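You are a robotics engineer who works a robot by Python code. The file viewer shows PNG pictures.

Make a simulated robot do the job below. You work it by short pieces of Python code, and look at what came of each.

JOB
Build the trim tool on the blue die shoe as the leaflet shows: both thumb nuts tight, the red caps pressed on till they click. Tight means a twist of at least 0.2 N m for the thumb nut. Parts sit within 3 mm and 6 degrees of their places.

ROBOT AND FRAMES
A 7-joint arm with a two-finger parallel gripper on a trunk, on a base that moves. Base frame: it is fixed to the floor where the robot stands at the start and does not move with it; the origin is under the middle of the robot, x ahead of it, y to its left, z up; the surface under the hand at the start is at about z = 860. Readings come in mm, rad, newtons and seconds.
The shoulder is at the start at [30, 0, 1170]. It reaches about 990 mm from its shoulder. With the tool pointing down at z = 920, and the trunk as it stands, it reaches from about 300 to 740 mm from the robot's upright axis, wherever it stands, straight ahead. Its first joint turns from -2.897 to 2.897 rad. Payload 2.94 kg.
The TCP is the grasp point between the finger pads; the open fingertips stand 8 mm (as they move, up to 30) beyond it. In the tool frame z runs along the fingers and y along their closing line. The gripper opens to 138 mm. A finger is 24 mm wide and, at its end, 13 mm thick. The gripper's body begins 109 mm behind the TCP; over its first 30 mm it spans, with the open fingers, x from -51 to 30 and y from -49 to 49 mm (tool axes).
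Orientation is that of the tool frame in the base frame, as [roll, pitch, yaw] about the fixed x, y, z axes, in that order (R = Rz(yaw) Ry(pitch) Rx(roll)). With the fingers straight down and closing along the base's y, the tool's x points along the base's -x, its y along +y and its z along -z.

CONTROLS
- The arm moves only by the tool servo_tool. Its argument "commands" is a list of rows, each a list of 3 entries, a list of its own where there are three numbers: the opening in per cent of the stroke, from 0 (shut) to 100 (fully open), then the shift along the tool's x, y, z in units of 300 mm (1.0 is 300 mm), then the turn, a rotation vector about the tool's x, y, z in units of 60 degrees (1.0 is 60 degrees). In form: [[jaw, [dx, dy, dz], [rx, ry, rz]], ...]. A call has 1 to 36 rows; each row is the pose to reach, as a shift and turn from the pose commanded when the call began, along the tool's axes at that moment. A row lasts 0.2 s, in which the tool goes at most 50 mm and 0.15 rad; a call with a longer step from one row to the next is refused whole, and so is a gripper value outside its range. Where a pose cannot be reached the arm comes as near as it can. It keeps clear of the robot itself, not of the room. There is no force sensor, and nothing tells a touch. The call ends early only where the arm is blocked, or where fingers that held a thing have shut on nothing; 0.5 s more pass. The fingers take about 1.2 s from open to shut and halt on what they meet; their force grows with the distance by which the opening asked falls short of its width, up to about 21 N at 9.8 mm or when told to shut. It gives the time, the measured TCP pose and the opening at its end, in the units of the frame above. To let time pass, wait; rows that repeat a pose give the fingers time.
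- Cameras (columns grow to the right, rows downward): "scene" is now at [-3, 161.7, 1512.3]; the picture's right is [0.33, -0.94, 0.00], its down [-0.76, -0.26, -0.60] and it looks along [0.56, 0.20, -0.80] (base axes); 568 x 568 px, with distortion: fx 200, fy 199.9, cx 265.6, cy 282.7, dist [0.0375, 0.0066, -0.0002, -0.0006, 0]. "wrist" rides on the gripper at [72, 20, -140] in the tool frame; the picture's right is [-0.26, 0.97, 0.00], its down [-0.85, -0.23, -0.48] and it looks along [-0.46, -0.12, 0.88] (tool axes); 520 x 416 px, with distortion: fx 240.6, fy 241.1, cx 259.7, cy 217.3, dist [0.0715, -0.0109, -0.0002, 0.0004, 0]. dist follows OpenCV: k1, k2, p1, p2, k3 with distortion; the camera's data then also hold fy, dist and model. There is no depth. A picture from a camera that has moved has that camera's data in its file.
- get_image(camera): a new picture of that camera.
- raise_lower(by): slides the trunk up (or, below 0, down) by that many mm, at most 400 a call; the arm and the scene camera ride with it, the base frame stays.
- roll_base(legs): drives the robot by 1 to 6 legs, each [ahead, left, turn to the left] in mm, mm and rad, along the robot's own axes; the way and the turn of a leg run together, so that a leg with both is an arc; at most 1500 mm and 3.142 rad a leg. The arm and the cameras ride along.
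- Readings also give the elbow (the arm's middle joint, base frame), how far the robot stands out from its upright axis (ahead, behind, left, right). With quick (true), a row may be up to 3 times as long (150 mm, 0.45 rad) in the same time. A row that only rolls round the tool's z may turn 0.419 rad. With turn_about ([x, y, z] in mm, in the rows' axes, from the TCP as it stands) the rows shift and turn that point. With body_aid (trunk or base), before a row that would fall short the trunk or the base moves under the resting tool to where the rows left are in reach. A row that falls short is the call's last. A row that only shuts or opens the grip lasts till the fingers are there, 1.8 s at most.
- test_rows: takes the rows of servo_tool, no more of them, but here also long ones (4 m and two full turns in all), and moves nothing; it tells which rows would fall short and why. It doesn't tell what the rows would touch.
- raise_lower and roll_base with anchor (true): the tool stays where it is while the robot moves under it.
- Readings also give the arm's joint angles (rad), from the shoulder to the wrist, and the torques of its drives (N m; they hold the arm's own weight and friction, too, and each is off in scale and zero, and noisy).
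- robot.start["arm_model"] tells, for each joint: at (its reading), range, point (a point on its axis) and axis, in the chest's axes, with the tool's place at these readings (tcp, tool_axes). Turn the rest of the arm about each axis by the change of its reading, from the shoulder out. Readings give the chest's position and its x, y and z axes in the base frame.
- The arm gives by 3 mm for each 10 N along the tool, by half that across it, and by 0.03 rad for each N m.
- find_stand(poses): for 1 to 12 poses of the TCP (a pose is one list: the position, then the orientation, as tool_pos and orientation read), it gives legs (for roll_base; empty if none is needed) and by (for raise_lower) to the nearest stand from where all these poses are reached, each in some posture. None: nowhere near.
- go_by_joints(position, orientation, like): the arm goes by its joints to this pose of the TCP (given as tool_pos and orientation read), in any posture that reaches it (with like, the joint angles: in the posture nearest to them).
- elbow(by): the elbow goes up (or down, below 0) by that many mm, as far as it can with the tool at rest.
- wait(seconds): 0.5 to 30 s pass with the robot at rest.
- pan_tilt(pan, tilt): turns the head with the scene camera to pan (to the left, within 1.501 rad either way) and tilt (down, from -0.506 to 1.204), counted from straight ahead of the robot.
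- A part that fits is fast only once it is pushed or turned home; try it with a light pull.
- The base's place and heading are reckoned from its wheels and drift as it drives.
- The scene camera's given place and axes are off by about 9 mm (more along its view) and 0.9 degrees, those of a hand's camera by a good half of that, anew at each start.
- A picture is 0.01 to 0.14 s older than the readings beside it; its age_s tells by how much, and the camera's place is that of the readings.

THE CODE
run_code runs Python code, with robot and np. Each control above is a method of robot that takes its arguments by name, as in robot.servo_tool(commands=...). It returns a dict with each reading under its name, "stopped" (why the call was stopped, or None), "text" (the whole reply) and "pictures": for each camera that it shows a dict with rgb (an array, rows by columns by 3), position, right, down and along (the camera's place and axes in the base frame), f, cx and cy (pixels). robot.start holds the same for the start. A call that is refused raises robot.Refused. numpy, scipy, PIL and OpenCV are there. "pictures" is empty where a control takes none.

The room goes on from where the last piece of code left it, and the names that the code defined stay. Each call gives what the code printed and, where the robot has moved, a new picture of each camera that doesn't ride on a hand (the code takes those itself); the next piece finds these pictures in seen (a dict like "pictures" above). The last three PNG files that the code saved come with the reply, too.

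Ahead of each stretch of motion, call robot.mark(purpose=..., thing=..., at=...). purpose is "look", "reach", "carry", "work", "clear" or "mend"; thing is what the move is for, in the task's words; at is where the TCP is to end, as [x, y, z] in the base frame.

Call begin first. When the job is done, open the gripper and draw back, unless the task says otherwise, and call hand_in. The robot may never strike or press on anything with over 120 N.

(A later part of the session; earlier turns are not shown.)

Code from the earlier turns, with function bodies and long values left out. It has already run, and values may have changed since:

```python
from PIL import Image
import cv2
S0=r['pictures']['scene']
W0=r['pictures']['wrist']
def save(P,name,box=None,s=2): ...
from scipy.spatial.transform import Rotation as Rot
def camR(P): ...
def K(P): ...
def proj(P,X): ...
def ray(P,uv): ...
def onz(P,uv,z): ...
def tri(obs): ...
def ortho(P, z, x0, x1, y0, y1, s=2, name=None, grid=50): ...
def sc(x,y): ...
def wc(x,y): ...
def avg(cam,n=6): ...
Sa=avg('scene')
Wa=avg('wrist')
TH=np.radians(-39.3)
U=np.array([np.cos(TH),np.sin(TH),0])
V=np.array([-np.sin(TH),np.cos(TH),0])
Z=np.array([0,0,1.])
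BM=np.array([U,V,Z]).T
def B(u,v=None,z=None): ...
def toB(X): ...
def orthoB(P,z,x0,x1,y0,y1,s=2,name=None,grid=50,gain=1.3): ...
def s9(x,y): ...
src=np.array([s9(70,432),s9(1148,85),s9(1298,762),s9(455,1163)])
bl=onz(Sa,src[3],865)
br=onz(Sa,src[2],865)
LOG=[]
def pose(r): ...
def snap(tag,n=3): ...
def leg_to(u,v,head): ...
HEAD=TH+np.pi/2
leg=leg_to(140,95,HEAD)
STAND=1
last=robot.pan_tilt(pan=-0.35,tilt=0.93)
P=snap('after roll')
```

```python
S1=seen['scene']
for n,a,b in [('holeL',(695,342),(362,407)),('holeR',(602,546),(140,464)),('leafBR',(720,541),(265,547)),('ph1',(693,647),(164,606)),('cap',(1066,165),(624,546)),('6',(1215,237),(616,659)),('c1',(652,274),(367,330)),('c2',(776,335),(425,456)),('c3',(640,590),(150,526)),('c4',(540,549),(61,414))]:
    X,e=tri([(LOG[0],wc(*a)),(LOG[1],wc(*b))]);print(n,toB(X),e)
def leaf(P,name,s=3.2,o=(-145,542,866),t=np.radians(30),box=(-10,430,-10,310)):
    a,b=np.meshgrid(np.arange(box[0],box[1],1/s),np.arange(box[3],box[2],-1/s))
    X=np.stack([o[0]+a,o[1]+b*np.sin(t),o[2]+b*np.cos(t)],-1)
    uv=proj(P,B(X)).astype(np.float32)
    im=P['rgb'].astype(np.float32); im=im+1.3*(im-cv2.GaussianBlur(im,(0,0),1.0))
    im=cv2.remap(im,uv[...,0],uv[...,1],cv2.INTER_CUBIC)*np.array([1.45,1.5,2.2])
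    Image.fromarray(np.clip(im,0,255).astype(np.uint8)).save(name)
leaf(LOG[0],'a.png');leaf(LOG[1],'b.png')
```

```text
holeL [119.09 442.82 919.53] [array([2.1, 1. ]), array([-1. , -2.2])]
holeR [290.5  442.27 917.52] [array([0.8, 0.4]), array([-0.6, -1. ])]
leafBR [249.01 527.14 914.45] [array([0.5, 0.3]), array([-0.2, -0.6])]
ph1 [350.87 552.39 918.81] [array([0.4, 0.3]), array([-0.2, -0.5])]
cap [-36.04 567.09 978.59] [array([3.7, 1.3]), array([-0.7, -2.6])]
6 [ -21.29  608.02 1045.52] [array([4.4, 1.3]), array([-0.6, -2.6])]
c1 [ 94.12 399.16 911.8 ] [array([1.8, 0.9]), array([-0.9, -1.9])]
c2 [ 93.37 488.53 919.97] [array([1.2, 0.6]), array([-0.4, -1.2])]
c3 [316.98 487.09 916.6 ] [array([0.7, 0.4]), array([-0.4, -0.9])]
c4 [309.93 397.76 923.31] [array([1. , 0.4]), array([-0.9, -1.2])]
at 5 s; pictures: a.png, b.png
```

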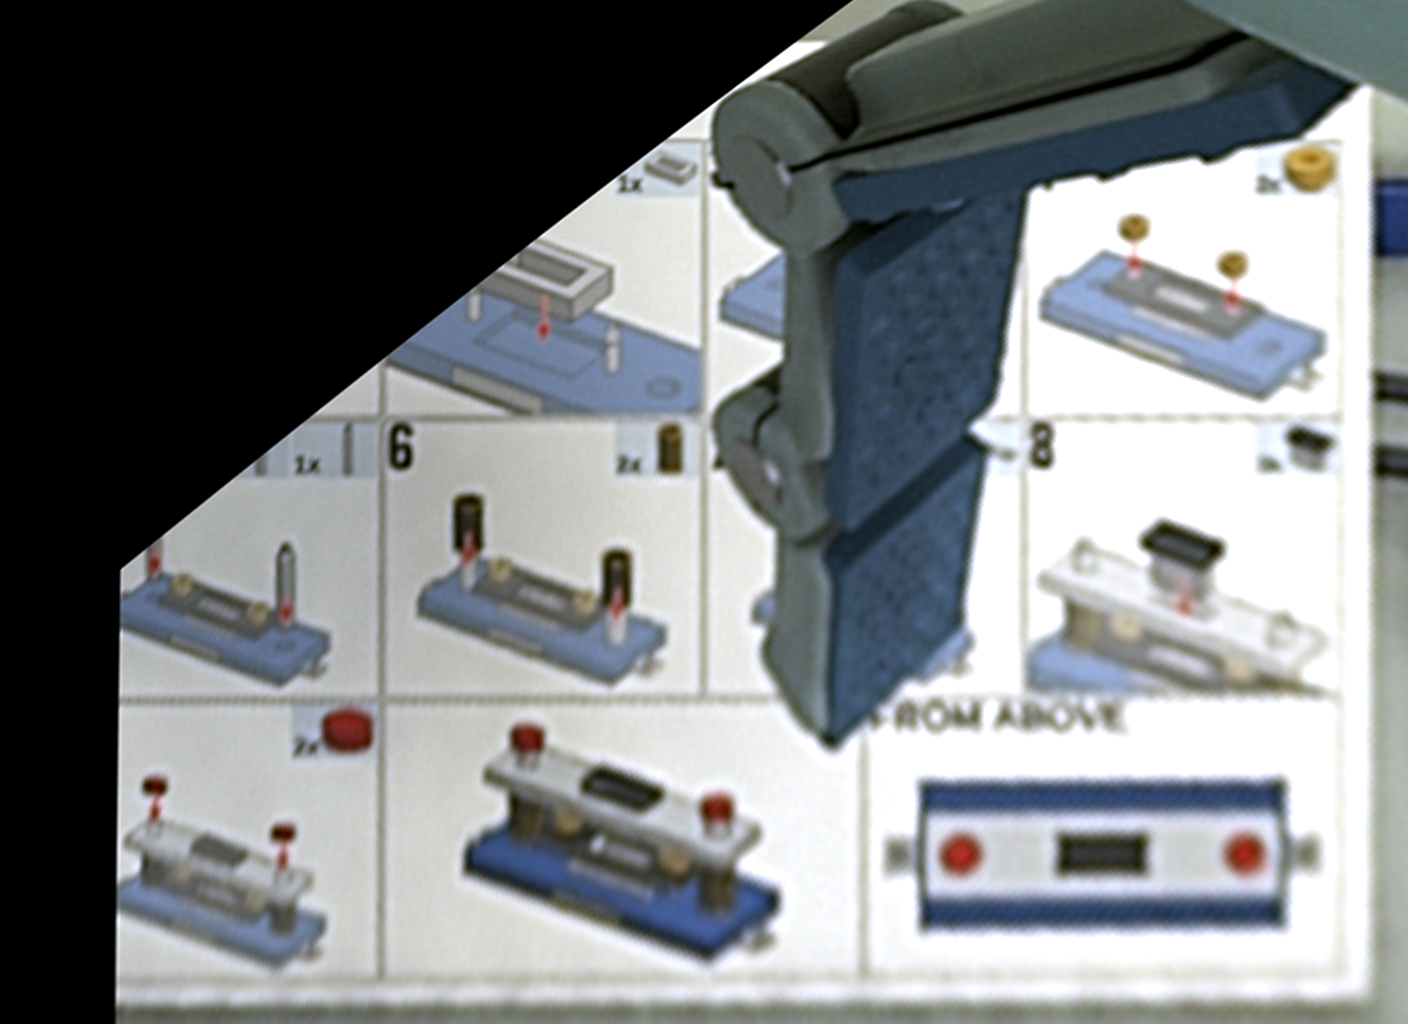

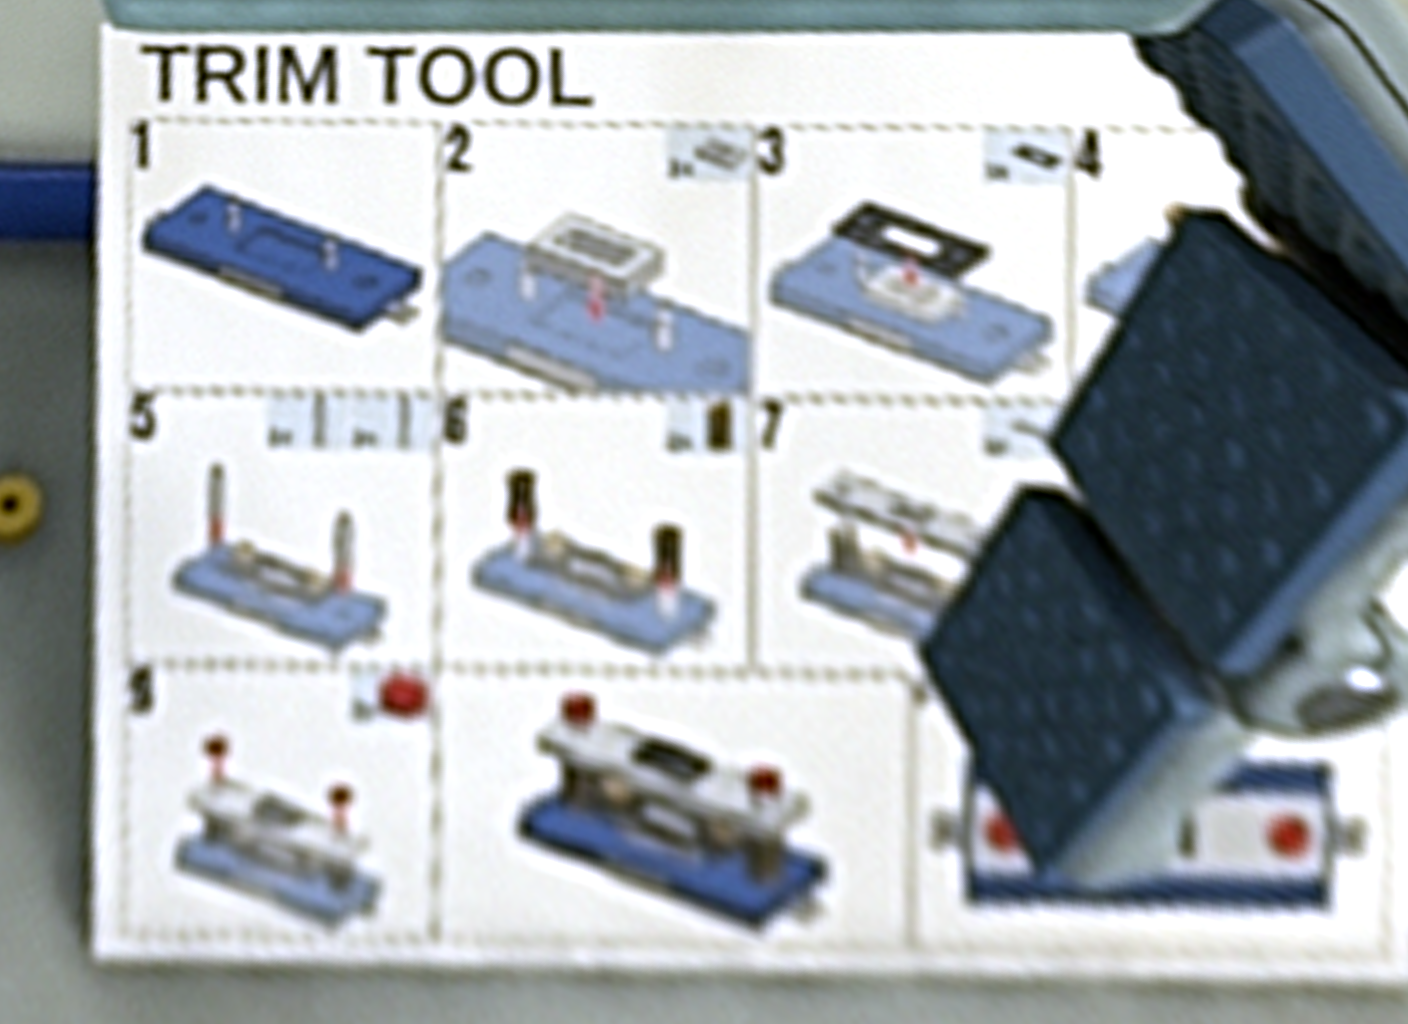

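```python
for n,b,z in [('holeL',(362,407),882),('holeR',(140,464),882),('leafBR',(265,547),862),('leafBL',(727,433),862),('nutB',(810,576),874),('cap',(771,211),876)]:
    print(n,toB(onz(LOG[1],wc(*b),z)))
R00=np.array([[0,-1,0],[-1,0,0],[0,0,-1.]]).T
def RB(s): return Rot.from_rotvec(np.radians([s[4],s[5],0])).as_matrix()@Rot.from_euler('z',s[3],degrees=True).as_matrix()@R00
def state(p,R,near=0):
    Rb=BM.T@R; zt=-Rb[:,2]; ax=np.cross([0,0,1],zt); n=np.linalg.norm(ax)
    rv=ax/max(n,1e-12)*np.arctan2(n,zt[2]); M=Rot.from_rotvec(-rv).as_matrix()@Rb@R00.T
    y=np.degrees(np.arctan2(M[1,0],M[0,0])); y=near+(y-near+180)%360-180
    return np.r_[toB(p),y,np.degrees(rv[:2])]
def meas(): return np.r_[state(*pose(last),cur[3]),last['gripper_width']]
cur=np.r_[state(*pose(last)),138.]; print(cur)
KEYS=dict(u=0,v=1,z=2,yaw=3,tu=4,tv=5,jaw=6)
def plan(wps,Tk=0.5,start=None):
    s=(cur if start is None else start).copy();S=[s.copy()];T=[0]
    for w in wps:
        n=s.copy()
        for k,val in w.items():
            if k in KEYS: n[KEYS[k]]=val
            elif k[0]=='d' and k[1:] in KEYS: n[KEYS[k[1:]]]+=val
        t=max(np.linalg.norm(n[:3]-s[:3])/w.get('sp',210),np.linalg.norm(n[3:6]-s[3:6])/w.get('w',39),w.get('t',0.02))
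        S.append(n);T.append(T[-1]+t);s=n
    S=np.array(S);tot=T[-1]+Tk;N=max(1,int(np.ceil(tot/0.2-1e-6)));out=[]
    for i in range(1,N+1):
        tt=i*tot/N-np.linspace(0,Tk,21)
        out.append([np.interp(tt,T,S[:,j]).mean() for j in range(7)])
    return np.array(out)
def rows_of(St,c):
    R0=RB(c)
    return [[float(np.clip(s[6]/1.38,0,100)),((s[:3]-c[:3])@R0/300).tolist(),(Rot.from_matrix(R0.T@RB(s)).as_rotvec()/(np.pi/3)).tolist()] for s in St]
HIST=[]
def report():
    m=meas();print('t=%.1f cmd'%last['time_s'],cur,'\n  meas-cmd',(m-cur)[:6],'w',m[6],'stopped',last['stopped'],'\n  q',last['joint angles'],'tau',last['joint torques'],'trunk',last['trunk travel left (down, up)'])
def run(St,quiet=False,**kw):
    global cur,last
    for i in range(0,len(St),36):
        ch=St[i:i+36]
        last=robot.servo_tool(commands=rows_of(ch,cur),**kw);cur=np.array(ch[-1],float)
        HIST.append((cur.copy(),meas(),last['joint angles'],last['joint torques'],STAND))
        if last['stopped']:
            print(last['text']);report();raise RuntimeError('stopped')
    if not quiet: report()
def go(*wps,Tk=0.5,**kw): run(plan(wps,Tk),**kw)
def test(*wps,Tk=0.5):
    St=plan(wps,Tk); n=len(St)
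    if n>36: St=St[np.round(np.linspace(0,n-1,36)).astype(int)]
    print(n,'rows:',robot.test_rows(commands=rows_of(St,cur))['text'])
def grip(w): 
    s=cur.copy();s[6]=w;run([s])
def mark(p,t,u,v,z): robot.mark(purpose=p,thing=t,at=[round(float(a),1) for a in B(u,v,z)])
test(dict(u=215,v=440,z=1020))
mark('reach','the grey die block',515,440,880)
go(dict(u=215,v=440,z=1020,yaw=5,tu=0,tv=0))
print(last['text'])
P=snap('over shoe');save(P,'w.png',None,2.5)
```

```text
holeL [139.46 452.06 882.  ]
holeR [324.11 449.   882.  ]
leafBR [293.14 545.86 862.  ]
leafBL [-125.31  554.2   862.  ]
nutB [-168.2   701.58  874.  ]
cap [-184.55  409.13  876.  ]
[ -88.18  458.55 1201.9    -0.7    -0.     -0.09  138.  ]
11 rows: every row is in reach
t=7.5 cmd [ 215.  440. 1020.    5.    0.    0.  138.] 
  meas-cmd [-0.06  0.45  1.6  -0.15 -0.12  0.01] w 138.1 stopped None 
  q [-0.188, 0.089, -0.414, 2.311, 0.051, 0.752, -0.358] tau [-0.2, -9.75, 0.49, -6.72, -0.32, -0.02, 0.2] trunk [-390.0, 64.0]
time_s: 7.5
tool_pos: [445.3, 204.7, 1021.6]
orientation: [-3.142, -0.002, -2.172]
gripper_width: 138.1
joint angles: [-0.188, 0.089, -0.414, 2.311, 0.051, 0.752, -0.358]
joint torques: [-0.2, -9.75, 0.49, -6.72, -0.32, -0.02, 0.2]
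elbow: [230.3, 52.6, 1529.6]
joints allow a turn about the tool's z of: [4.363, -2.618]
trunk travel left (down, up): [-390.0, 64.0]
robot x, y, heading: [169.1, -16.4, 0.876]
stands out: [402.0, 283.0, 283.0, 283.0]
chest position: [168.8, -19.5, 1169.8]
chest axes: [[0.6427, 0.7661, 0.0], [-0.7661, 0.6427, 0.0], [0.0, 0.0, 1.0]]
head pan, tilt: [-0.353, 0.93]
snap 2 over shoe cam in tool [  71.65   18.89 -139.05] [-19.99 -25.88 102.74]
at 7 s; pictures: scene, w.png
```

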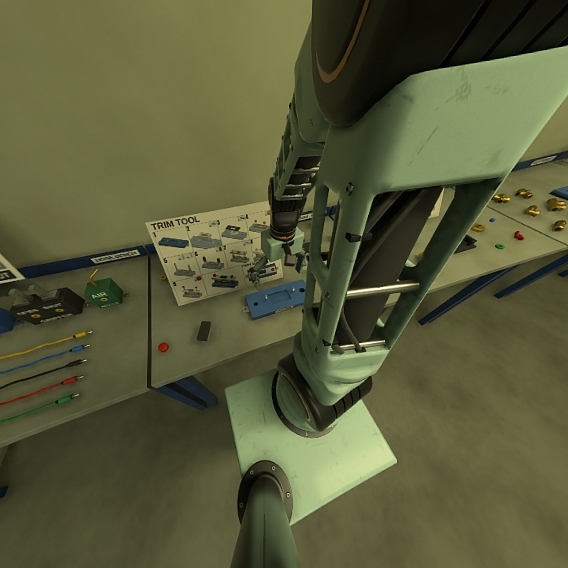

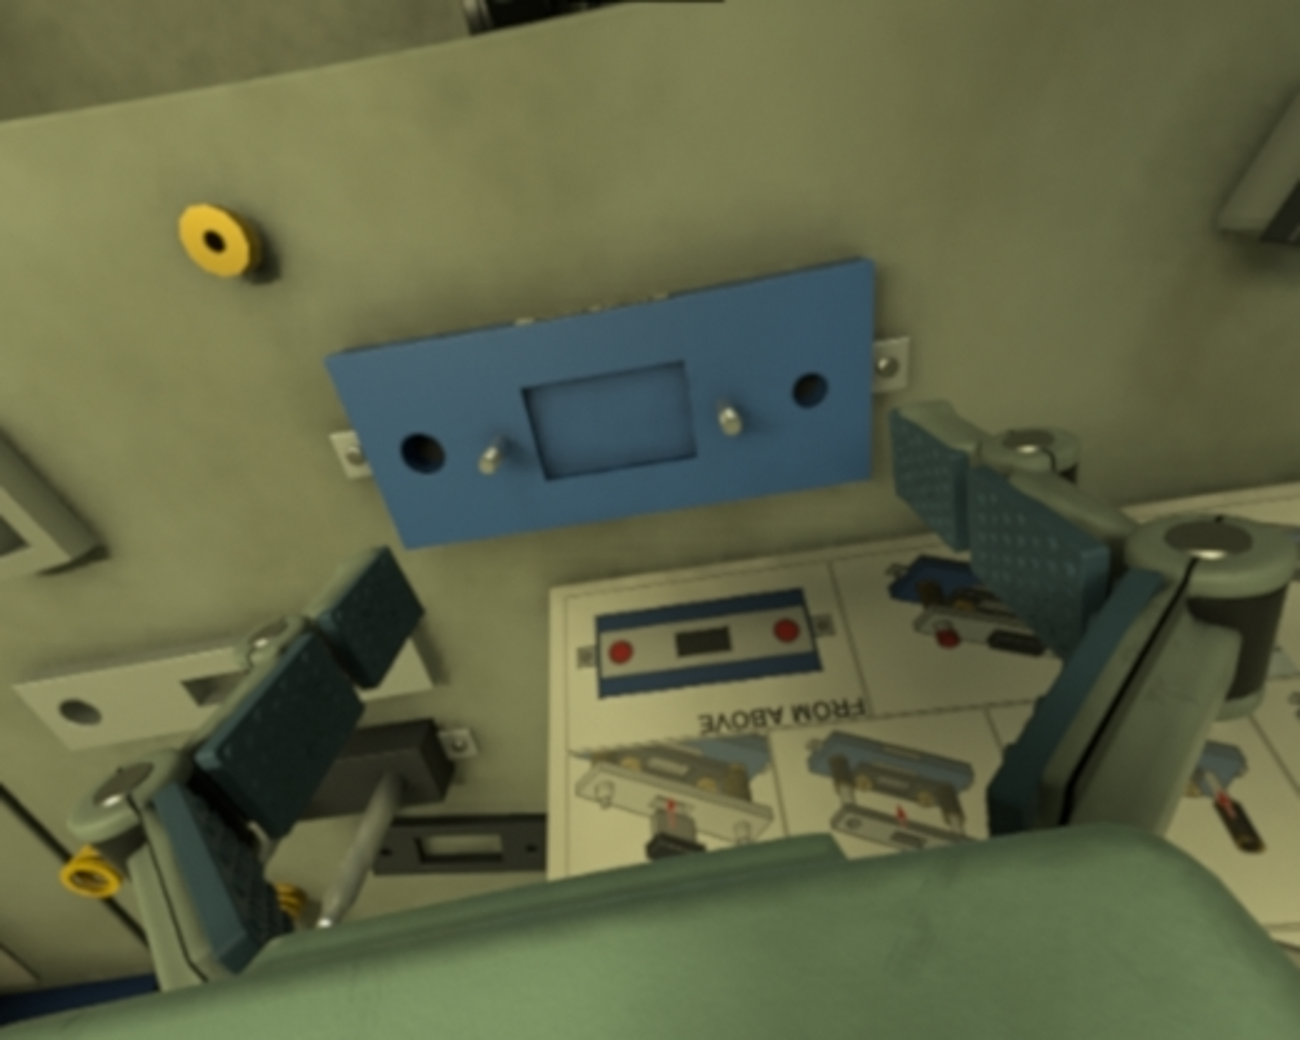

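```python
for n,a,b in [('holeL',(810,390),(362,407)),('holeR',(423,453),(140,464)),('leafBR',(551,589),(265,547)),('c1',(865,258),(367,330)),('c2',(869,479),(425,456)),('c3',(406,549),(150,526)),('c4',(326,358),(61,414))]:
    X,e=tri([(LOG[2],wc(*a)),(LOG[1],wc(*b))]);print(n,toB(X),e, toB(onz(LOG[2],wc(*a),882)))
for n,b,z in [('holeL',(695,342),882),('holeR',(602,546),882),('die',(518,716),882),('nutA',(478,552),878)]:
    print(n,toB(onz(LOG[0],wc(*b),z)))
go(dict(u=540,v=440,z=1000,yaw=9,jaw=100))
P=snap('over die');save(P,'w.png',None,2.5)
```

```text
holeL [141.19 451.7  878.25] [array([-0.1,  0.8]), array([-0.1, -0.5])] [141.88 449.68 882.  ]
holeR [330.58 449.46 874.73] [array([-0. ,  0.5]), array([-0. , -0.3])] [327.08 446.83 882.  ]
leafBR [293.04 545.55 861.66] [array([-0.1,  0.3]), array([ 0. , -0.2])] [286.64 533.   882.  ]
c1 [113.8  402.59 869.51] [array([-0.1,  1.3]), array([-0.3, -0.7])] [117.5  399.88 882.  ]
c2 [114.15 501.45 876.86] [array([-0. ,  0.1]), array([-0., -0.])] [115.73 498.95 882.  ]
c3 [357.93 498.46 875.79] [array([-0.1,  0.2]), array([ 0. , -0.1])] [354.35 495.32 882.  ]
c4 [355.58 399.93 877.17] [array([0.2, 1.3]), array([-0.3, -0.8])] [352.6  398.04 882.  ]
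holeL [124.01 444.14 882.  ]
holeR [309.31 445.38 882.  ]
die [526.67 441.4  882.  ]
nutA [361.51 348.92 878.  ]
t=10.1 cmd [ 540.  440. 1000.    9.    0.    0.  100.] 
  meas-cmd [-0.35  2.22 -0.1  -0.08 -0.18  0.06] w 100.8 stopped None 
  q [0.51, 0.588, -0.497, 1.702, 0.332, 0.939, -1.302] tau [-0.12, -17.95, -2.48, -7.36, -0.34, -0.14, 0.2] trunk [-390.0, 64.0]
snap 3 over die cam in tool [  73.06   19.54 -139.85] [-19.88 -26.04 102.72]
at 10 s; pictures: scene, w.png
```

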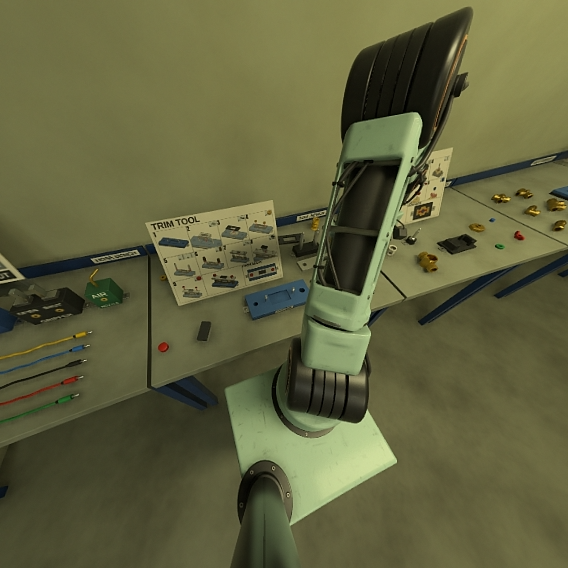

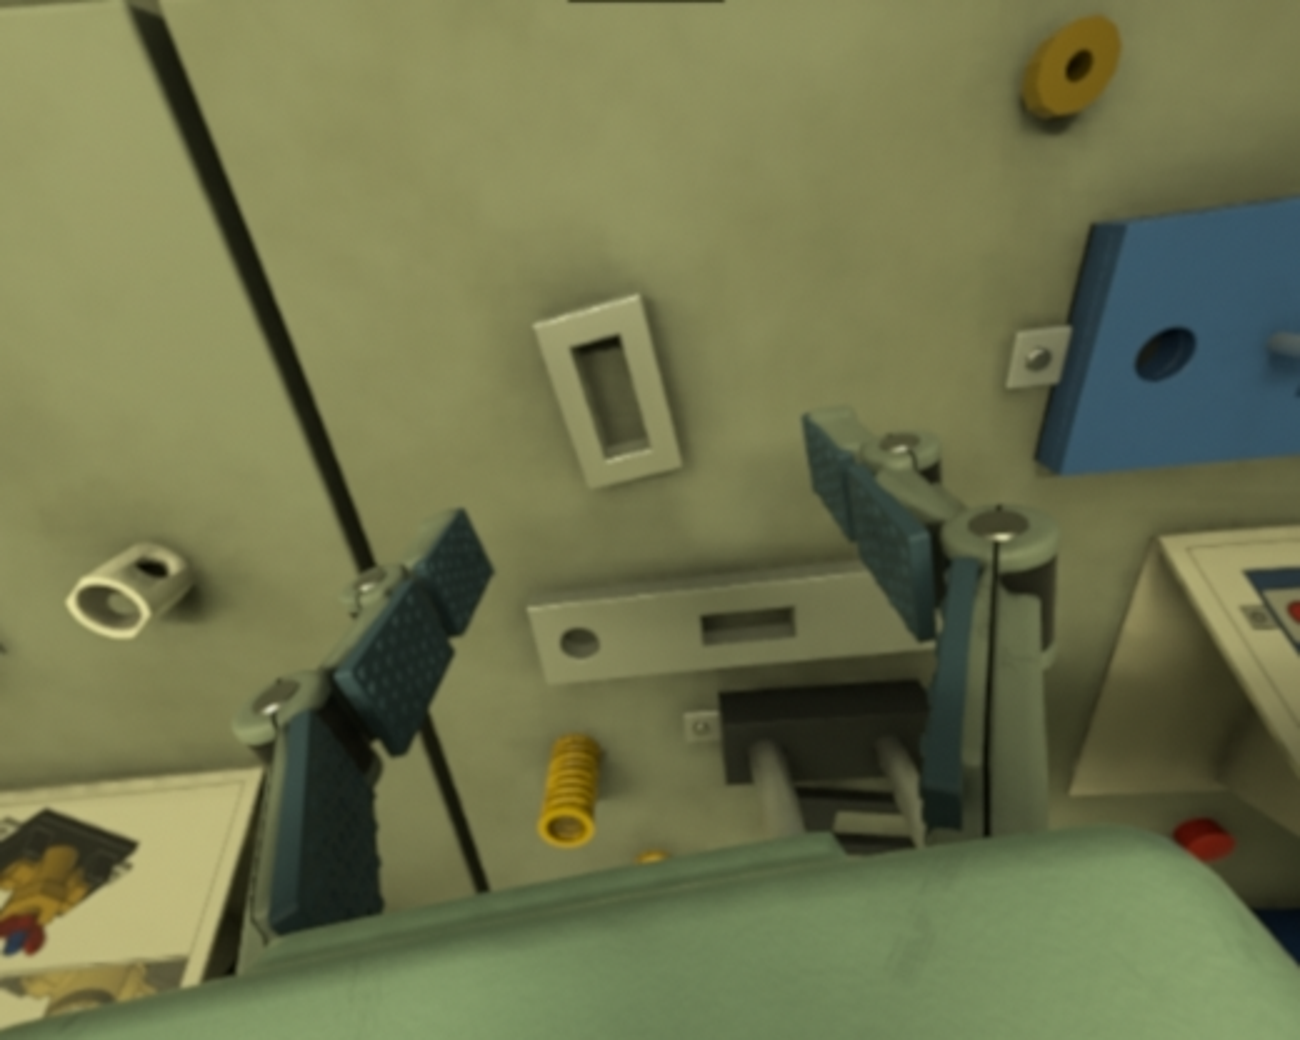

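```python
for n,b,z in [('cap2',(1207,845),874),('leafBR',(1158,536),861),('foot',(1069,795),861),('strut',(1222,785),861),('die',(609,397),878),('spring',(575,755),860)]:
    print(n,toB(onz(LOG[3],wc(*b),z)))
def zoom(P,box,s=8,name=None,gain=1.5,gam=1.0,ticks=10):
    x0,y0,x1,y1=box
    xs=x0+(np.arange(int((x1-x0)*s)))/s; ys=y0+(np.arange(int((y1-y0)*s)))/s
    X,Y=np.meshgrid(xs.astype(np.float32),ys.astype(np.float32))
    im=cv2.remap(P['rgb'].astype(np.float32),X,Y,cv2.INTER_CUBIC)
    im=(255*np.clip(im*gain/255*np.array([1,1,1.3]),0,1)**gam).astype(np.uint8)
    if ticks:
        for x in range(int(np.ceil(x0/ticks)*ticks),int(x1),ticks):
            c=int((x-x0)*s);cv2.line(im,(c,0),(c,6),(255,255,0),1);cv2.putText(im,str(x),(c-10,18),0,.35,(255,255,0),1)
        for y in range(int(np.ceil(y0/ticks)*ticks),int(y1),ticks):
            c=int((y-y0)*s);cv2.line(im,(0,c),(6,c),(255,255,0),1);cv2.putText(im,str(y),(8,c+4),0,.35,(255,255,0),1)
    if name: Image.fromarray(im).save(name)
    return im
Image.fromarray(np.hstack([zoom(LOG[2],(70,210,180,345),7,gam=.7),zoom(LOG[2],(345,150,455,285),7,gam=.7)])).save('a.png')
Image.fromarray(np.hstack([zoom(LOG[3],(110,190,220,325),7,gam=.7),zoom(LOG[3],(300,150,410,285),7,gam=.7)])).save('b.png')
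zoom(LOG[3],(195,105,295,210),9,'c.png')
```

```text
cap2 [219.88 762.86 874.  ]
leafBR [294.32 539.66 861.  ]
foot [299.31 728.25 861.  ]
strut [211.78 724.72 861.  ]
die [556.92 433.33 878.  ]
spring [612.79 664.56 860.  ]
at 10 s; pictures: a.png, b.png, c.png
```

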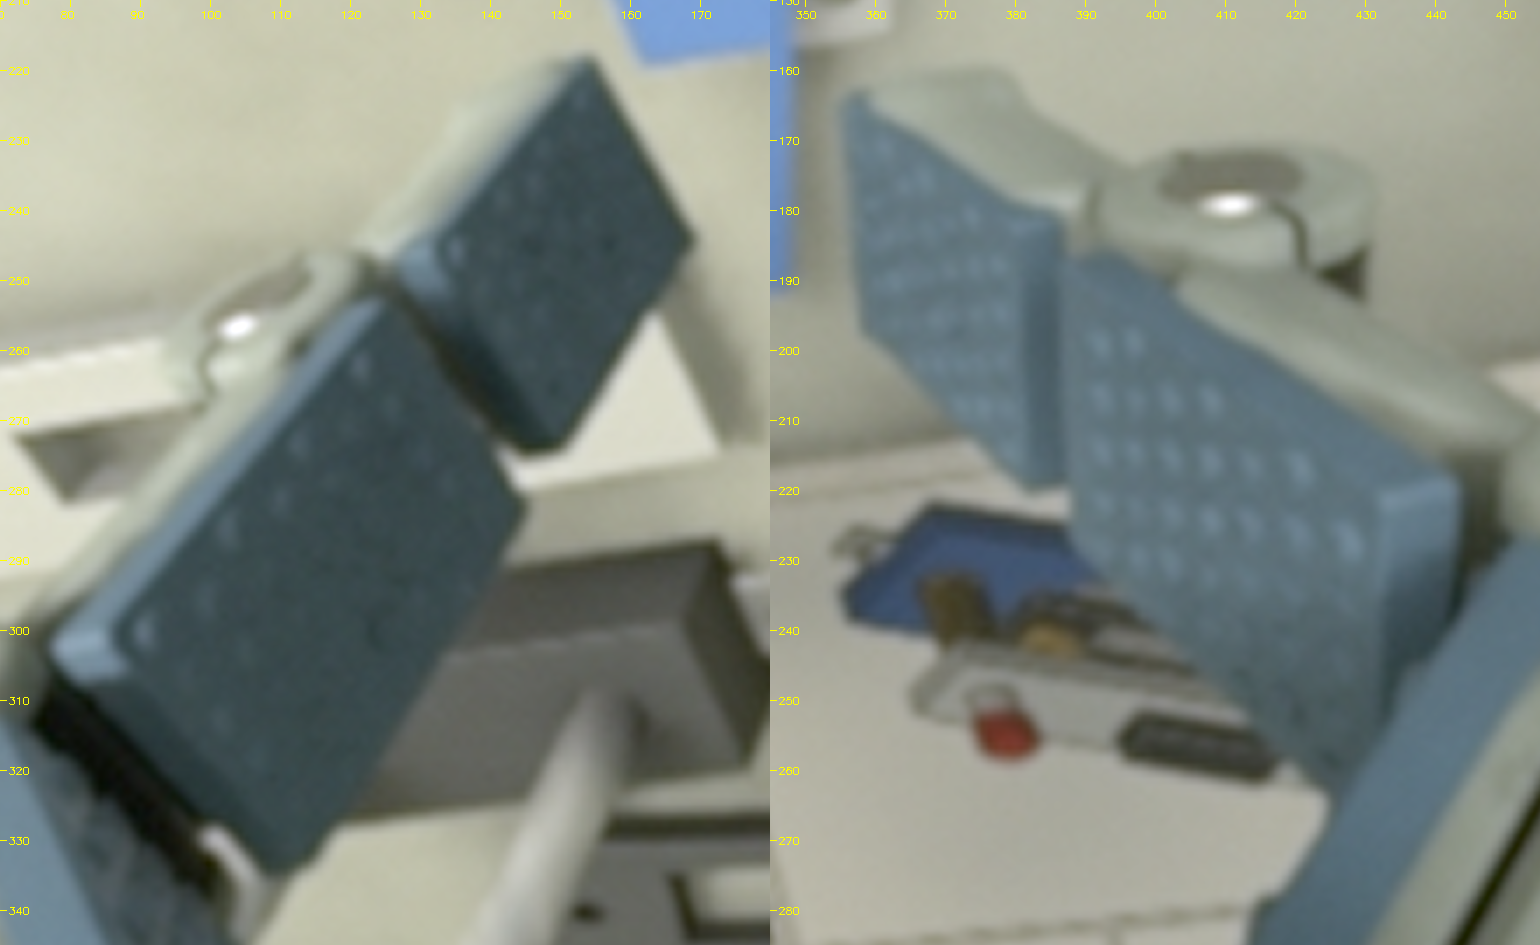

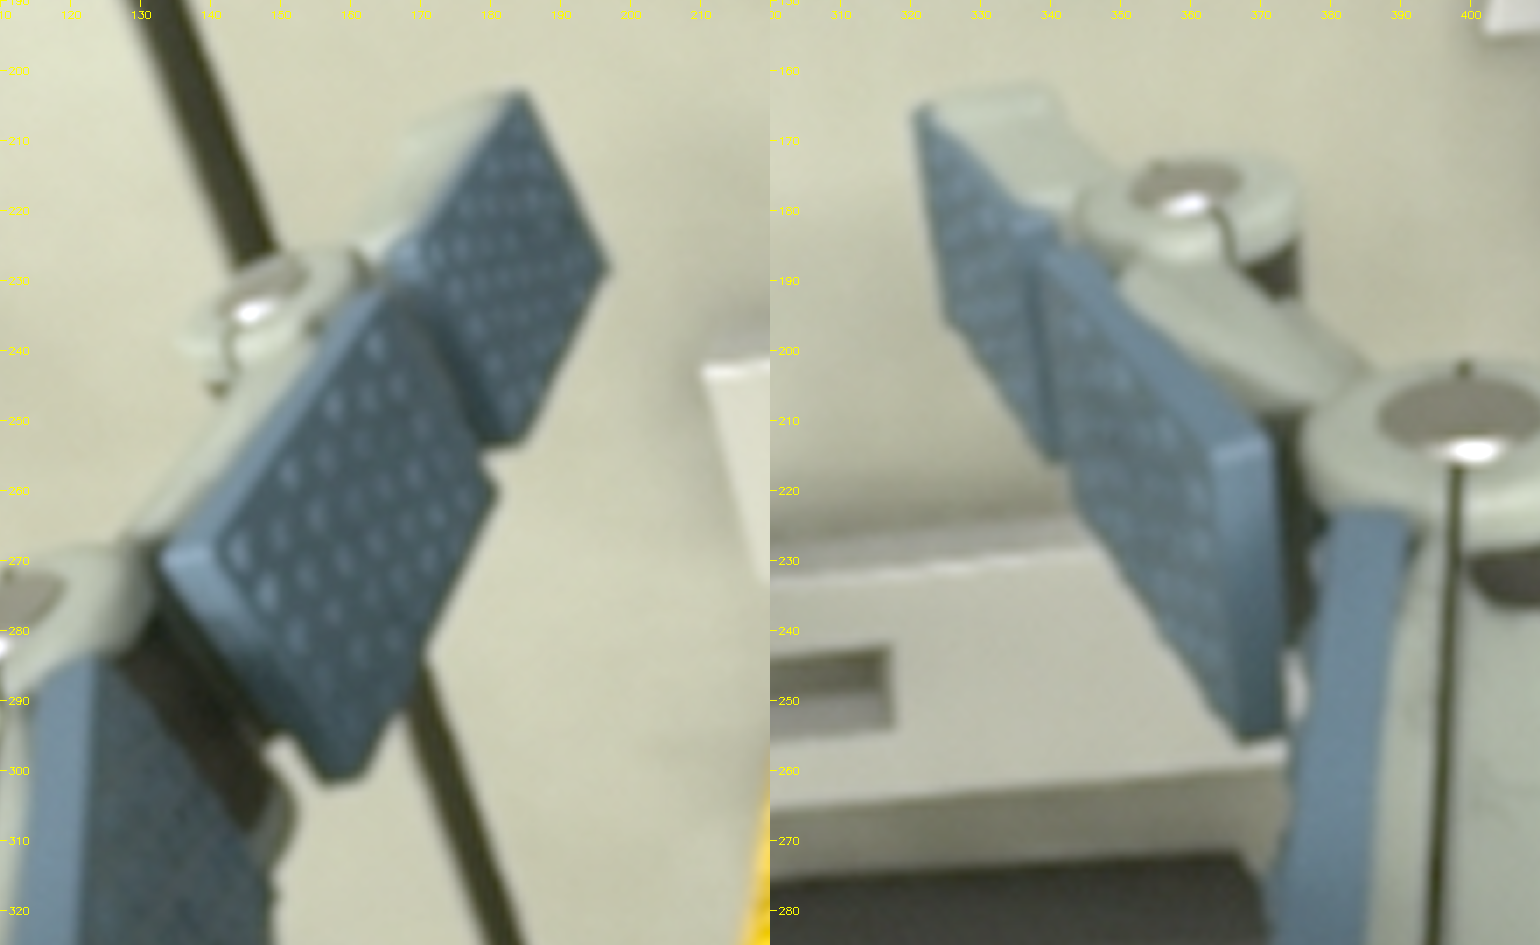

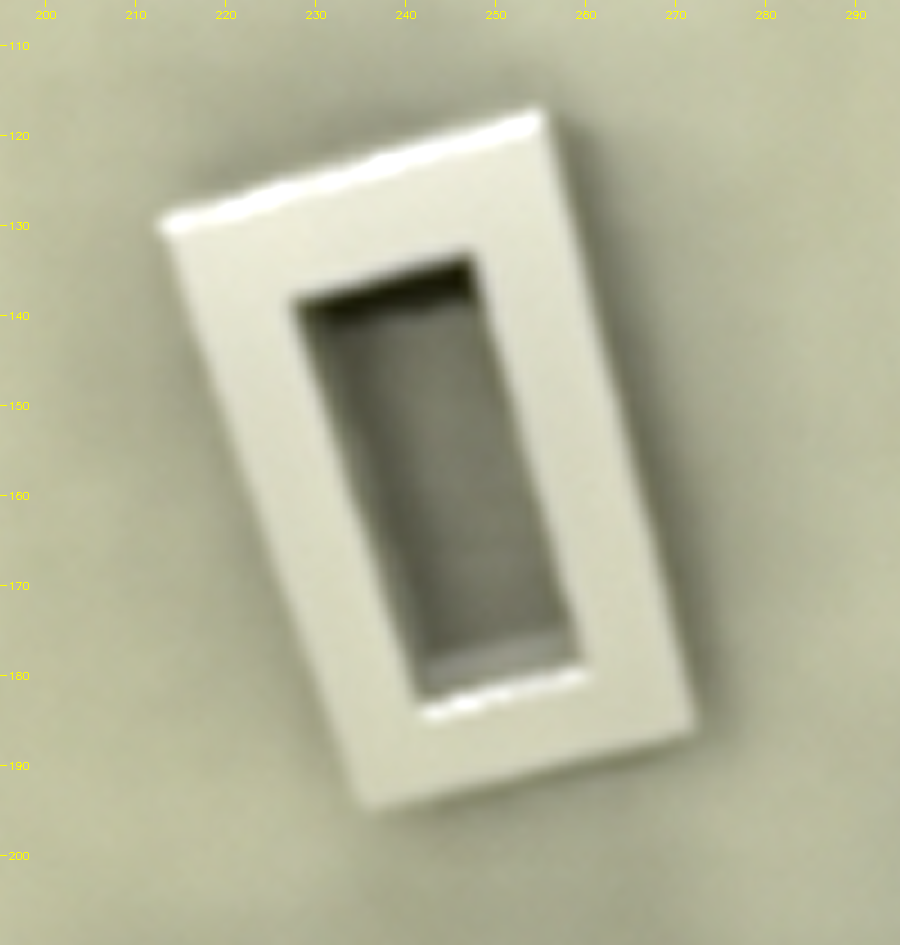

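```python
src=r'''
from scipy.ndimage import map_coordinates, gaussian_filter1d
CT0=np.array([72.,20,-140]); CR0=Rot.from_rotvec(np.radians([-19.93,-25.99,102.74])).as_matrix()
class Tr(dict):
    log=None
    def __getitem__(s,k):
        if s.log is not None: s.log.add(k)
        return dict.__getitem__(s,k)
def rv(a): return cv2.Rodrigues(np.radians(np.array(a,float)))[0]
def par(k,v,s): PAR[k]=float(v);PRI[k]=(float(v),s)
def pars(pre,**kw):
    for k,(v,s) in kw.items(): par(pre+'.'+k,v,s)
def g6(n): return [PAR[f'{n}.{j}'] for j in range(6)]
def set6(n,v,s):
    for j in range(6): par(f'{n}.{j}',v[j],s[j])
def T6(a): return np.array(a[:3]),rv([a[4],a[5],0])@rv([0,0,a[3]])
def nominal(i):
    P=LOG[i]
    if 'nom' not in P:
        R2=camR(P)@CR0.T; R=Rot.from_matrix([P['R'],R2]).mean().as_matrix()
        p=(P['p']+P['position']-R@CT0)/2
        P['nom']=(toB(p),BM.T@R); set6(f'v{i}',[0]*6,[.5,.5,.5,.08,.08,.08])
    return P['nom']
C0=np.array([235.,450,880])
def standT(k):
    t,R=T6(g6(f'st{k}')); return t+C0-R@C0,R
def toolT(i):
    p,R=nominal(i);t,r=T6(g6(f'v{i}'));ts,Rs=standT(LOG[i]['stand'])
    return Rs@(p+t)+ts,Rs@r@R
def heT():
    a=g6('he');return CT0+a[:3],rv(a[3:])@CR0
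def camT(i):
    p,R=toolT(i);t,r=heT();return p+R@t,R@r
def cal(i):
    P=dict(LOG[i]);p,R=camT(i);R=BM@R
    P['position']=B(p);P['right'],P['down'],P['along']=R.T;return P
def pc(c):
    x=c[:,0]/c[:,2]; y=c[:,1]/c[:,2]; k1,k2,p1,p2,k3=W0['dist']
    r2=x*x+y*y; f=1+k1*r2+k2*r2*r2
    uv=np.stack([W0['f']*(x*f+2*p1*x*y+p2*(r2+2*x*x))+W0['cx'],W0['fy']*(y*f+p1*(r2+2*y*y)+2*p2*x*y)+W0['cy']],-1)
    uv[(c[:,2]<1)|(r2>4)]=-999
    return uv
def camin(i,inst):
    # camera pose in the frame of an instance; names that begin with h_ ride in the hand
    p,R=heT() if inst.startswith('h_') else camT(i)
    t,r=T6(g6(inst));return r.T@(p-t),r.T@R
def prim_pts(pr,s,c):
    k=pr[0]
    if k=='L': return np.array(pr[1])[None]*(1-s[:,None])+np.array(pr[2])[None]*s[:,None]
    if k in('C','Cn','Cf'):
        _,x,y,z,r=pr; a0=np.arctan2(c[1]-y,c[0]-x); h=np.arccos(min(1,r/max(1e-6,np.hypot(c[0]-x,c[1]-y))))
        a=2*np.pi*s if k=='C' else (a0+(2*s-1)*h if k=='Cn' else a0+np.pi+(2*s-1)*(np.pi-h))
        return np.stack([x+r*np.cos(a),y+r*np.sin(a),z+0*a],-1)
    if k=='S':
        _,x,y,z0,z1,r,sg=pr; a=np.arctan2(c[1]-y,c[0]-x)+sg*np.arccos(min(1,r/np.hypot(c[0]-x,c[1]-y)))
        return np.stack([x+r*np.cos(a)+0*s,y+r*np.sin(a)+0*s,z0+(z1-z0)*s],-1)
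def rect(n,a,b,z,x=0,y=0):
    return {n+'f':('L',(x-a,y-b,z),(x+a,y-b,z)),n+'r':('L',(x+a,y-b,z),(x+a,y+b,z)),n+'b':('L',(x+a,y+b,z),(x-a,y+b,z)),n+'l':('L',(x-a,y+b,z),(x-a,y-b,z))}
def tipz(w): return np.interp(w,TIPW,TIPZ)
def gmask(i):
    m=np.zeros((416,520),np.uint8);w=LOG[i]['w'];t,R=heT();tz=tipz(w)
    cv2.fillPoly(m,[np.array([(0,405),(90,380),(110,368),(335,329),(345,336),(460,325),(490,345),(520,380),(520,416),(0,416)])],1)
    m[:4]=1
    for sg in(1,-1):
        for (x,y0,y1,z0,z1) in((12.5,w/2-.5,w/2+14,tz-30,tz+.5),(15,w/2,w/2+22,tz-70,tz-24),(17,w/2+2,w/2+28,tz-88,tz-64),(15,min(w/2,25),w/2+22,-109,tz-80)):
            X=np.array([(a,sg*b,c) for a in(-x,x) for b in(y0,y1) for c in(z0,z1)]);uv=pc((X-t)@R);uv=uv[uv[:,0]>-900]
            if len(uv)>2: cv2.fillConvexPoly(m,cv2.convexHull(np.round(uv).astype(np.int32)),1)
    for poly in LOG[i].get('mask',[]): cv2.fillPoly(m,[np.round(poly).astype(np.int32)],1)
    return cv2.dilate(m,np.ones((3,3),np.uint8))
def edges(i,inst,names,r=3,thr=2.5,step=3,sig=.5,mask=True,srange=None,pol=0):
    nominal(i);c,R=camin(i,inst);prs=MODEL[INST[inst]]();im=LOG[i]['rgb'].astype(float);M=gmask(i)
    out=OBS.get((i,inst),{})
    for n in names.split():
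        pl=pol
        if n[-1] in '+-': pl=1 if n[-1]=='+' else -1;n=n[:-1]
        pr=prs[n];s=np.linspace(0,1,200);uv=pc((prim_pts(pr,s,c)-c)@R);ok=uv[:,0]>-900
        L=np.linalg.norm(np.diff(uv,axis=0),axis=1)[ok[1:]&ok[:-1]].sum()/max(ok.mean(),.1)
        if L<3: continue
        N=int(np.clip(L/step,10 if pr[0]=='C' else 4,40));m=0 if pr[0]=='C' else min(.3,2.5/L)
        s=m+(1-2*m)*(np.arange(N)+.5)/N
        if srange: s=s[np.any([(s>=a)&(s<=b) for a,b in srange],0)]
        uv=pc((prim_pts(pr,s,c)-c)@R);t=pc((prim_pts(pr,s+1e-4,c)-c)@R)-uv;t/=np.linalg.norm(t,axis=1)[:,None]+1e-12;nn=np.stack([-t[:,1],t[:,0]],-1)
        d=np.arange(-r-1.5,r+1.51,.25);res=[]
        for j in range(len(s)):
            x,y=uv[j]
            if not(3<x<516 and 3<y<412) or (mask and M[int(round(y)),int(round(x))]): continue
            q=uv[j]+d[:,None,None]*nn[j]+np.array([-.7,0,.7])[None,:,None]*t[j]
            pf=np.stack([map_coordinates(im[...,k],[q[...,1],q[...,0]],order=1,mode='nearest').mean(1) for k in range(3)],-1)
            gg=gaussian_filter1d(pf,2.2,axis=0,order=1,mode='nearest')*4;g=np.linalg.norm(gg,axis=1)
            if pl: g=g*(np.sign(gg.sum(1))==pl)
            pk=[k for k in range(1,len(d)-1) if g[k]>=g[k-1] and g[k]>g[k+1] and g[k]>thr and abs(d[k])<=r]
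            if not pk: continue
            k=max(pk,key=lambda k:g[k]*np.exp(-.5*(d[k]/(r*.7))**2));o=d[k]+.125*(g[k-1]-g[k+1])/(g[k-1]-2*g[k]+g[k+1])
            res.append(np.r_[s[j],uv[j]+o*nn[j],nn[j],sig*max(1,np.sqrt(N/8))])
        if res: out[n]=np.array(res)
        elif n in out: del out[n]
    if out: OBS[(i,inst)]=out
def eres(key,raw=False):
    i,inst=key;c,R=camin(i,inst);prs=MODEL[INST[inst]]();o=OBS[key]
    X=np.vstack([prim_pts(prs[n],a[:,0],c) for n,a in o.items()]);A=np.vstack(list(o.values()))
    e=((pc((X-c)@R)-A[:,1:3])*A[:,3:5]).sum(1)
    return e if raw else e/A[:,5]
def solve(it=4,free=None,keys=None,extra=True):
    global COV
    blocks=[((lambda k=k:eres(k)),True) for k in (keys or OBS)]+([(f,False) for f in EXTRA.values()] if extra else [])
    deps=[]
    for f,_ in blocks:
        PAR.log=set();f();deps.append([k for k in PAR.log if PRI[k][1]>0 and (free is None or k.startswith(free))]);PAR.log=None
    names=sorted(set(sum(deps,[])));ix={k:j for j,k in enumerate(names)}
    for _ in range(it):
        H=np.diag([1/PRI[k][1]**2 for k in names]);g=np.array([(PAR[k]-PRI[k][0])/PRI[k][1]**2 for k in names])
        for (f,rob),dp in zip(blocks,deps):
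            if not dp: continue
            e=np.atleast_1d(f());J=[]
            for k in dp:
                v=PAR[k];PAR[k]=v+1e-3;J.append((np.atleast_1d(f())-e)/1e-3);PAR[k]=v
            J=np.array(J);w=1/(1+(e/max(.8,1.5*np.median(abs(e))))**2) if rob else np.ones(len(e));j=[ix[k] for k in dp]
            H[np.ix_(j,j)]+=(J*w)@J.T;g[j]+=(J*w)@e
        dx=np.linalg.solve(H,-g)
        for k in names: PAR[k]+=dx[ix[k]]
    COV=(ix,np.linalg.inv(H))
    for k in names: SD[k]=np.sqrt(COV[1][ix[k],ix[k]])
def show(*pres):
    for p in pres: print(p,' '.join('%s=%.2f(%.2f)'%(k[len(p)+1:],PAR[k],SD.get(k,0)) for k in PAR if k.startswith(p+'.')))
def rms(): print(' '.join('%d/%s:%.2f'%(k[0],k[1],np.median(abs(eres(k,True)))) for k in OBS))
def overlay(i,insts,box=None,s=None,name='o.png',gain=1.5,gam=.85,allp=True,pad=15):
    nominal(i);cs=[]
    for inst in insts.split():
        c,R=camin(i,inst)
        for n,pr in MODEL[INST[inst]]().items():
            used=n in OBS.get((i,inst),{})
            if allp or used: cs.append((pc((prim_pts(pr,np.linspace(0,1,50),c)-c)@R),used))
    if box is None:
        a=np.vstack([c for c,_ in cs]);a=a[a[:,0]>-900];box=(max(0,int(a[:,0].min())-pad),max(0,int(a[:,1].min())-pad),min(520,int(a[:,0].max())+pad),min(416,int(a[:,1].max())+pad))
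    if s is None: s=min(1200/(box[2]-box[0]),900/(box[3]-box[1]),10)
    im=zoom(LOG[i],box,s,gain=gain,gam=gam,ticks=10 if s>3.5 else 20)
    for uv,used in cs:
        uv=uv[uv[:,0]>-900]
        if len(uv)>1: cv2.polylines(im,[np.round((uv-box[:2])*s*16).astype(np.int32)],False,(255,0,255) if used else (0,255,255),1,cv2.LINE_AA,4)
    for inst in insts.split():
        for a in OBS.get((i,inst),{}).values():
            for p in a[:,1:3]: cv2.circle(im,tuple(int(x) for x in np.round((p-box[:2])*s)),2,(255,40,0),-1)
    if name: Image.fromarray(im).save(name)
    return im
def inst(n,model,v,s): INST[n]=model;set6(n,v,s)
def fit(i,n,names,rs=(5,3,2),free=None,**kw):
    for r in rs:
        edges(i,n,names,r,**kw);solve(3,free=free or (n+'.',),keys=[k for k in OBS if k[1]==n])
def at(i,uv,z): return toB(onz(cal(i),uv,z))
def tri2(*obs):
    X,e=tri([(cal(i),uv) for i,uv in obs]);return toB(X),e
'''
exec(src)
PAR=Tr();PRI={};SD={};OBS={};EXTRA={};INST={};MODEL={}
TIPW=[0,60,100,138];TIPZ=[30,28,21,8]
set6('he',[0]*6,[3.5,3.5,4,.45,.45,.45]);set6('st1',[0]*6,[0]*6);set6('st0',[18,3,0,-1.2,0,0],[20,20,.3,3,.03,.03])
# pad corners: near tip, far tip, far root of the outer pad
PADS={2:{-1:[(154.5,217.5),(169.5,244.3),(150.8,274.7)],1:[(355,163),(357.7,197.5),(381.5,220.5)]},
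      3:{-1:[(185,202.3),(197.5,228.3),(184.8,253.7)],1:[(320.2,165),(324.6,195.8),(339.7,216.8)]}}
t,R=heT();Pt=dict(W0);Pt['position']=t;Pt['right'],Pt['down'],Pt['along']=R.T
for i in PADS:
    for sg in PADS[i]:
        for uv in PADS[i][sg]:
            d=ray(Pt,uv);print(i,sg,t+d*(sg*LOG[i]['w']/2-t[1])/d[1])
def m_shoe():
    p=lambda k:PAR['S.'+k]
    d=rect('o',p('a'),p('b'),0);d.update(rect('p',p('pa'),p('pb'),0));d.update(rect('q',p('pa'),p('pb'),-p('pd')));d.update(rect('u',p('a'),p('b'),-p('h')))
    d['hL']=('C',-p('hx'),0,0,p('rL'));d['hR']=('C',p('hx'),0,0,p('rR'))
    for n,sg in(('L',-1),('R',1)):
        for m,s2 in(('a',1),('b',-1)): d['s'+n+m]=('S',sg*p('sx'),0,2,p('sh')-4,p('sr'),s2)
        d['t'+n]=('Cf',sg*p('sx'),0,p('sh'),p('st'))
    return d
MODEL['shoe']=m_shoe
pars('S',a=(121,5),b=(50,3),pa=(38,3),pb=(23,3),pd=(6,3),h=(16,4),hx=(94.5,3),rL=(8,2),rR=(10,2),sx=(53,3),sh=(26,5),sr=(4,1),st=(2.5,1))
inst('shoe','shoe',[236,450,876,-.8,0,0],[20,20,10,3,.03,.03])
for i in range(4):
    nominal(i)
for r in (7,4,2):
    edges(0,'shoe','of or ob ol hL+ hR+',r);edges(1,'shoe','of or ob hL+',r);edges(2,'shoe','or ob ol hL+ hR+',r);edges(3,'shoe','ob hR+',r+2)
    solve()
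show('he','S','shoe','st0','v0','v1','v2','v3');rms()
overlay(2,'shoe',name='a.png');overlay(3,'shoe',name='b.png');overlay(1,'shoe',name='c.png')
```

```text
2 -1 [ 14.86 -69.05   4.73]
2 -1 [ -8.04 -69.05   5.01]
2 -1 [ -7.39 -69.05 -27.4 ]
2 1 [11.77 69.05 18.96]
2 1 [-13.94  69.05  19.07]
2 1 [-11.45  69.05 -18.73]
3 -1 [ 15.62 -50.4   17.06]
3 -1 [ -7.19 -50.4   17.76]
3 -1 [ -5.97 -50.4  -15.38]
3 1 [ 9.47 50.4  39.46]
3 1 [-17.01  50.4   40.51]
3 1 [-12.9   50.4   -2.63]
he 0=0.18(3.39) 1=-0.43(3.38) 2=0.40(3.72) 3=0.10(0.13) 4=-0.41(0.22) 5=0.66(0.12)
S a=121.86(0.30) b=49.99(0.17) pa=38.00(3.00) pb=23.00(3.00) pd=6.00(3.00) h=16.00(4.00) hx=94.01(0.25) rL=7.57(0.17) rR=10.32(0.14) sx=53.00(3.00) sh=26.00(5.00) sr=4.00(1.00) st=2.50(1.00)
shoe 0=236.92(3.45) 1=450.71(3.46) 2=878.56(3.78) 3=-1.46(0.15) 4=-0.00(0.03) 5=0.00(0.03)
st0 0=14.11(3.44) 1=4.51(3.28) 2=0.01(0.29) 3=-1.23(0.22) 4=-0.00(0.03) 5=-0.00(0.03)
v0 0=-0.00(0.50) 1=0.00(0.50) 2=0.04(0.48) 3=0.00(0.08) 4=0.00(0.08) 5=-0.01(0.08)
v1 0=-0.05(0.48) 1=0.04(0.48) 2=0.03(0.49) 3=0.01(0.07) 4=0.01(0.08) 5=0.00(0.08)
v2 0=0.13(0.43) 1=-0.21(0.41) 2=-0.16(0.45) 3=-0.01(0.07) 4=-0.01(0.08) 5=-0.01(0.08)
v3 0=-0.08(0.48) 1=0.18(0.48) 2=0.09(0.48) 3=-0.02(0.08) 4=0.01(0.08) 5=0.01(0.08)
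0/shoe:0.12 1/shoe:0.10 2/shoe:0.09 3/shoe:0.11
at 10 s; pictures: a.png, b.png, c.png
```

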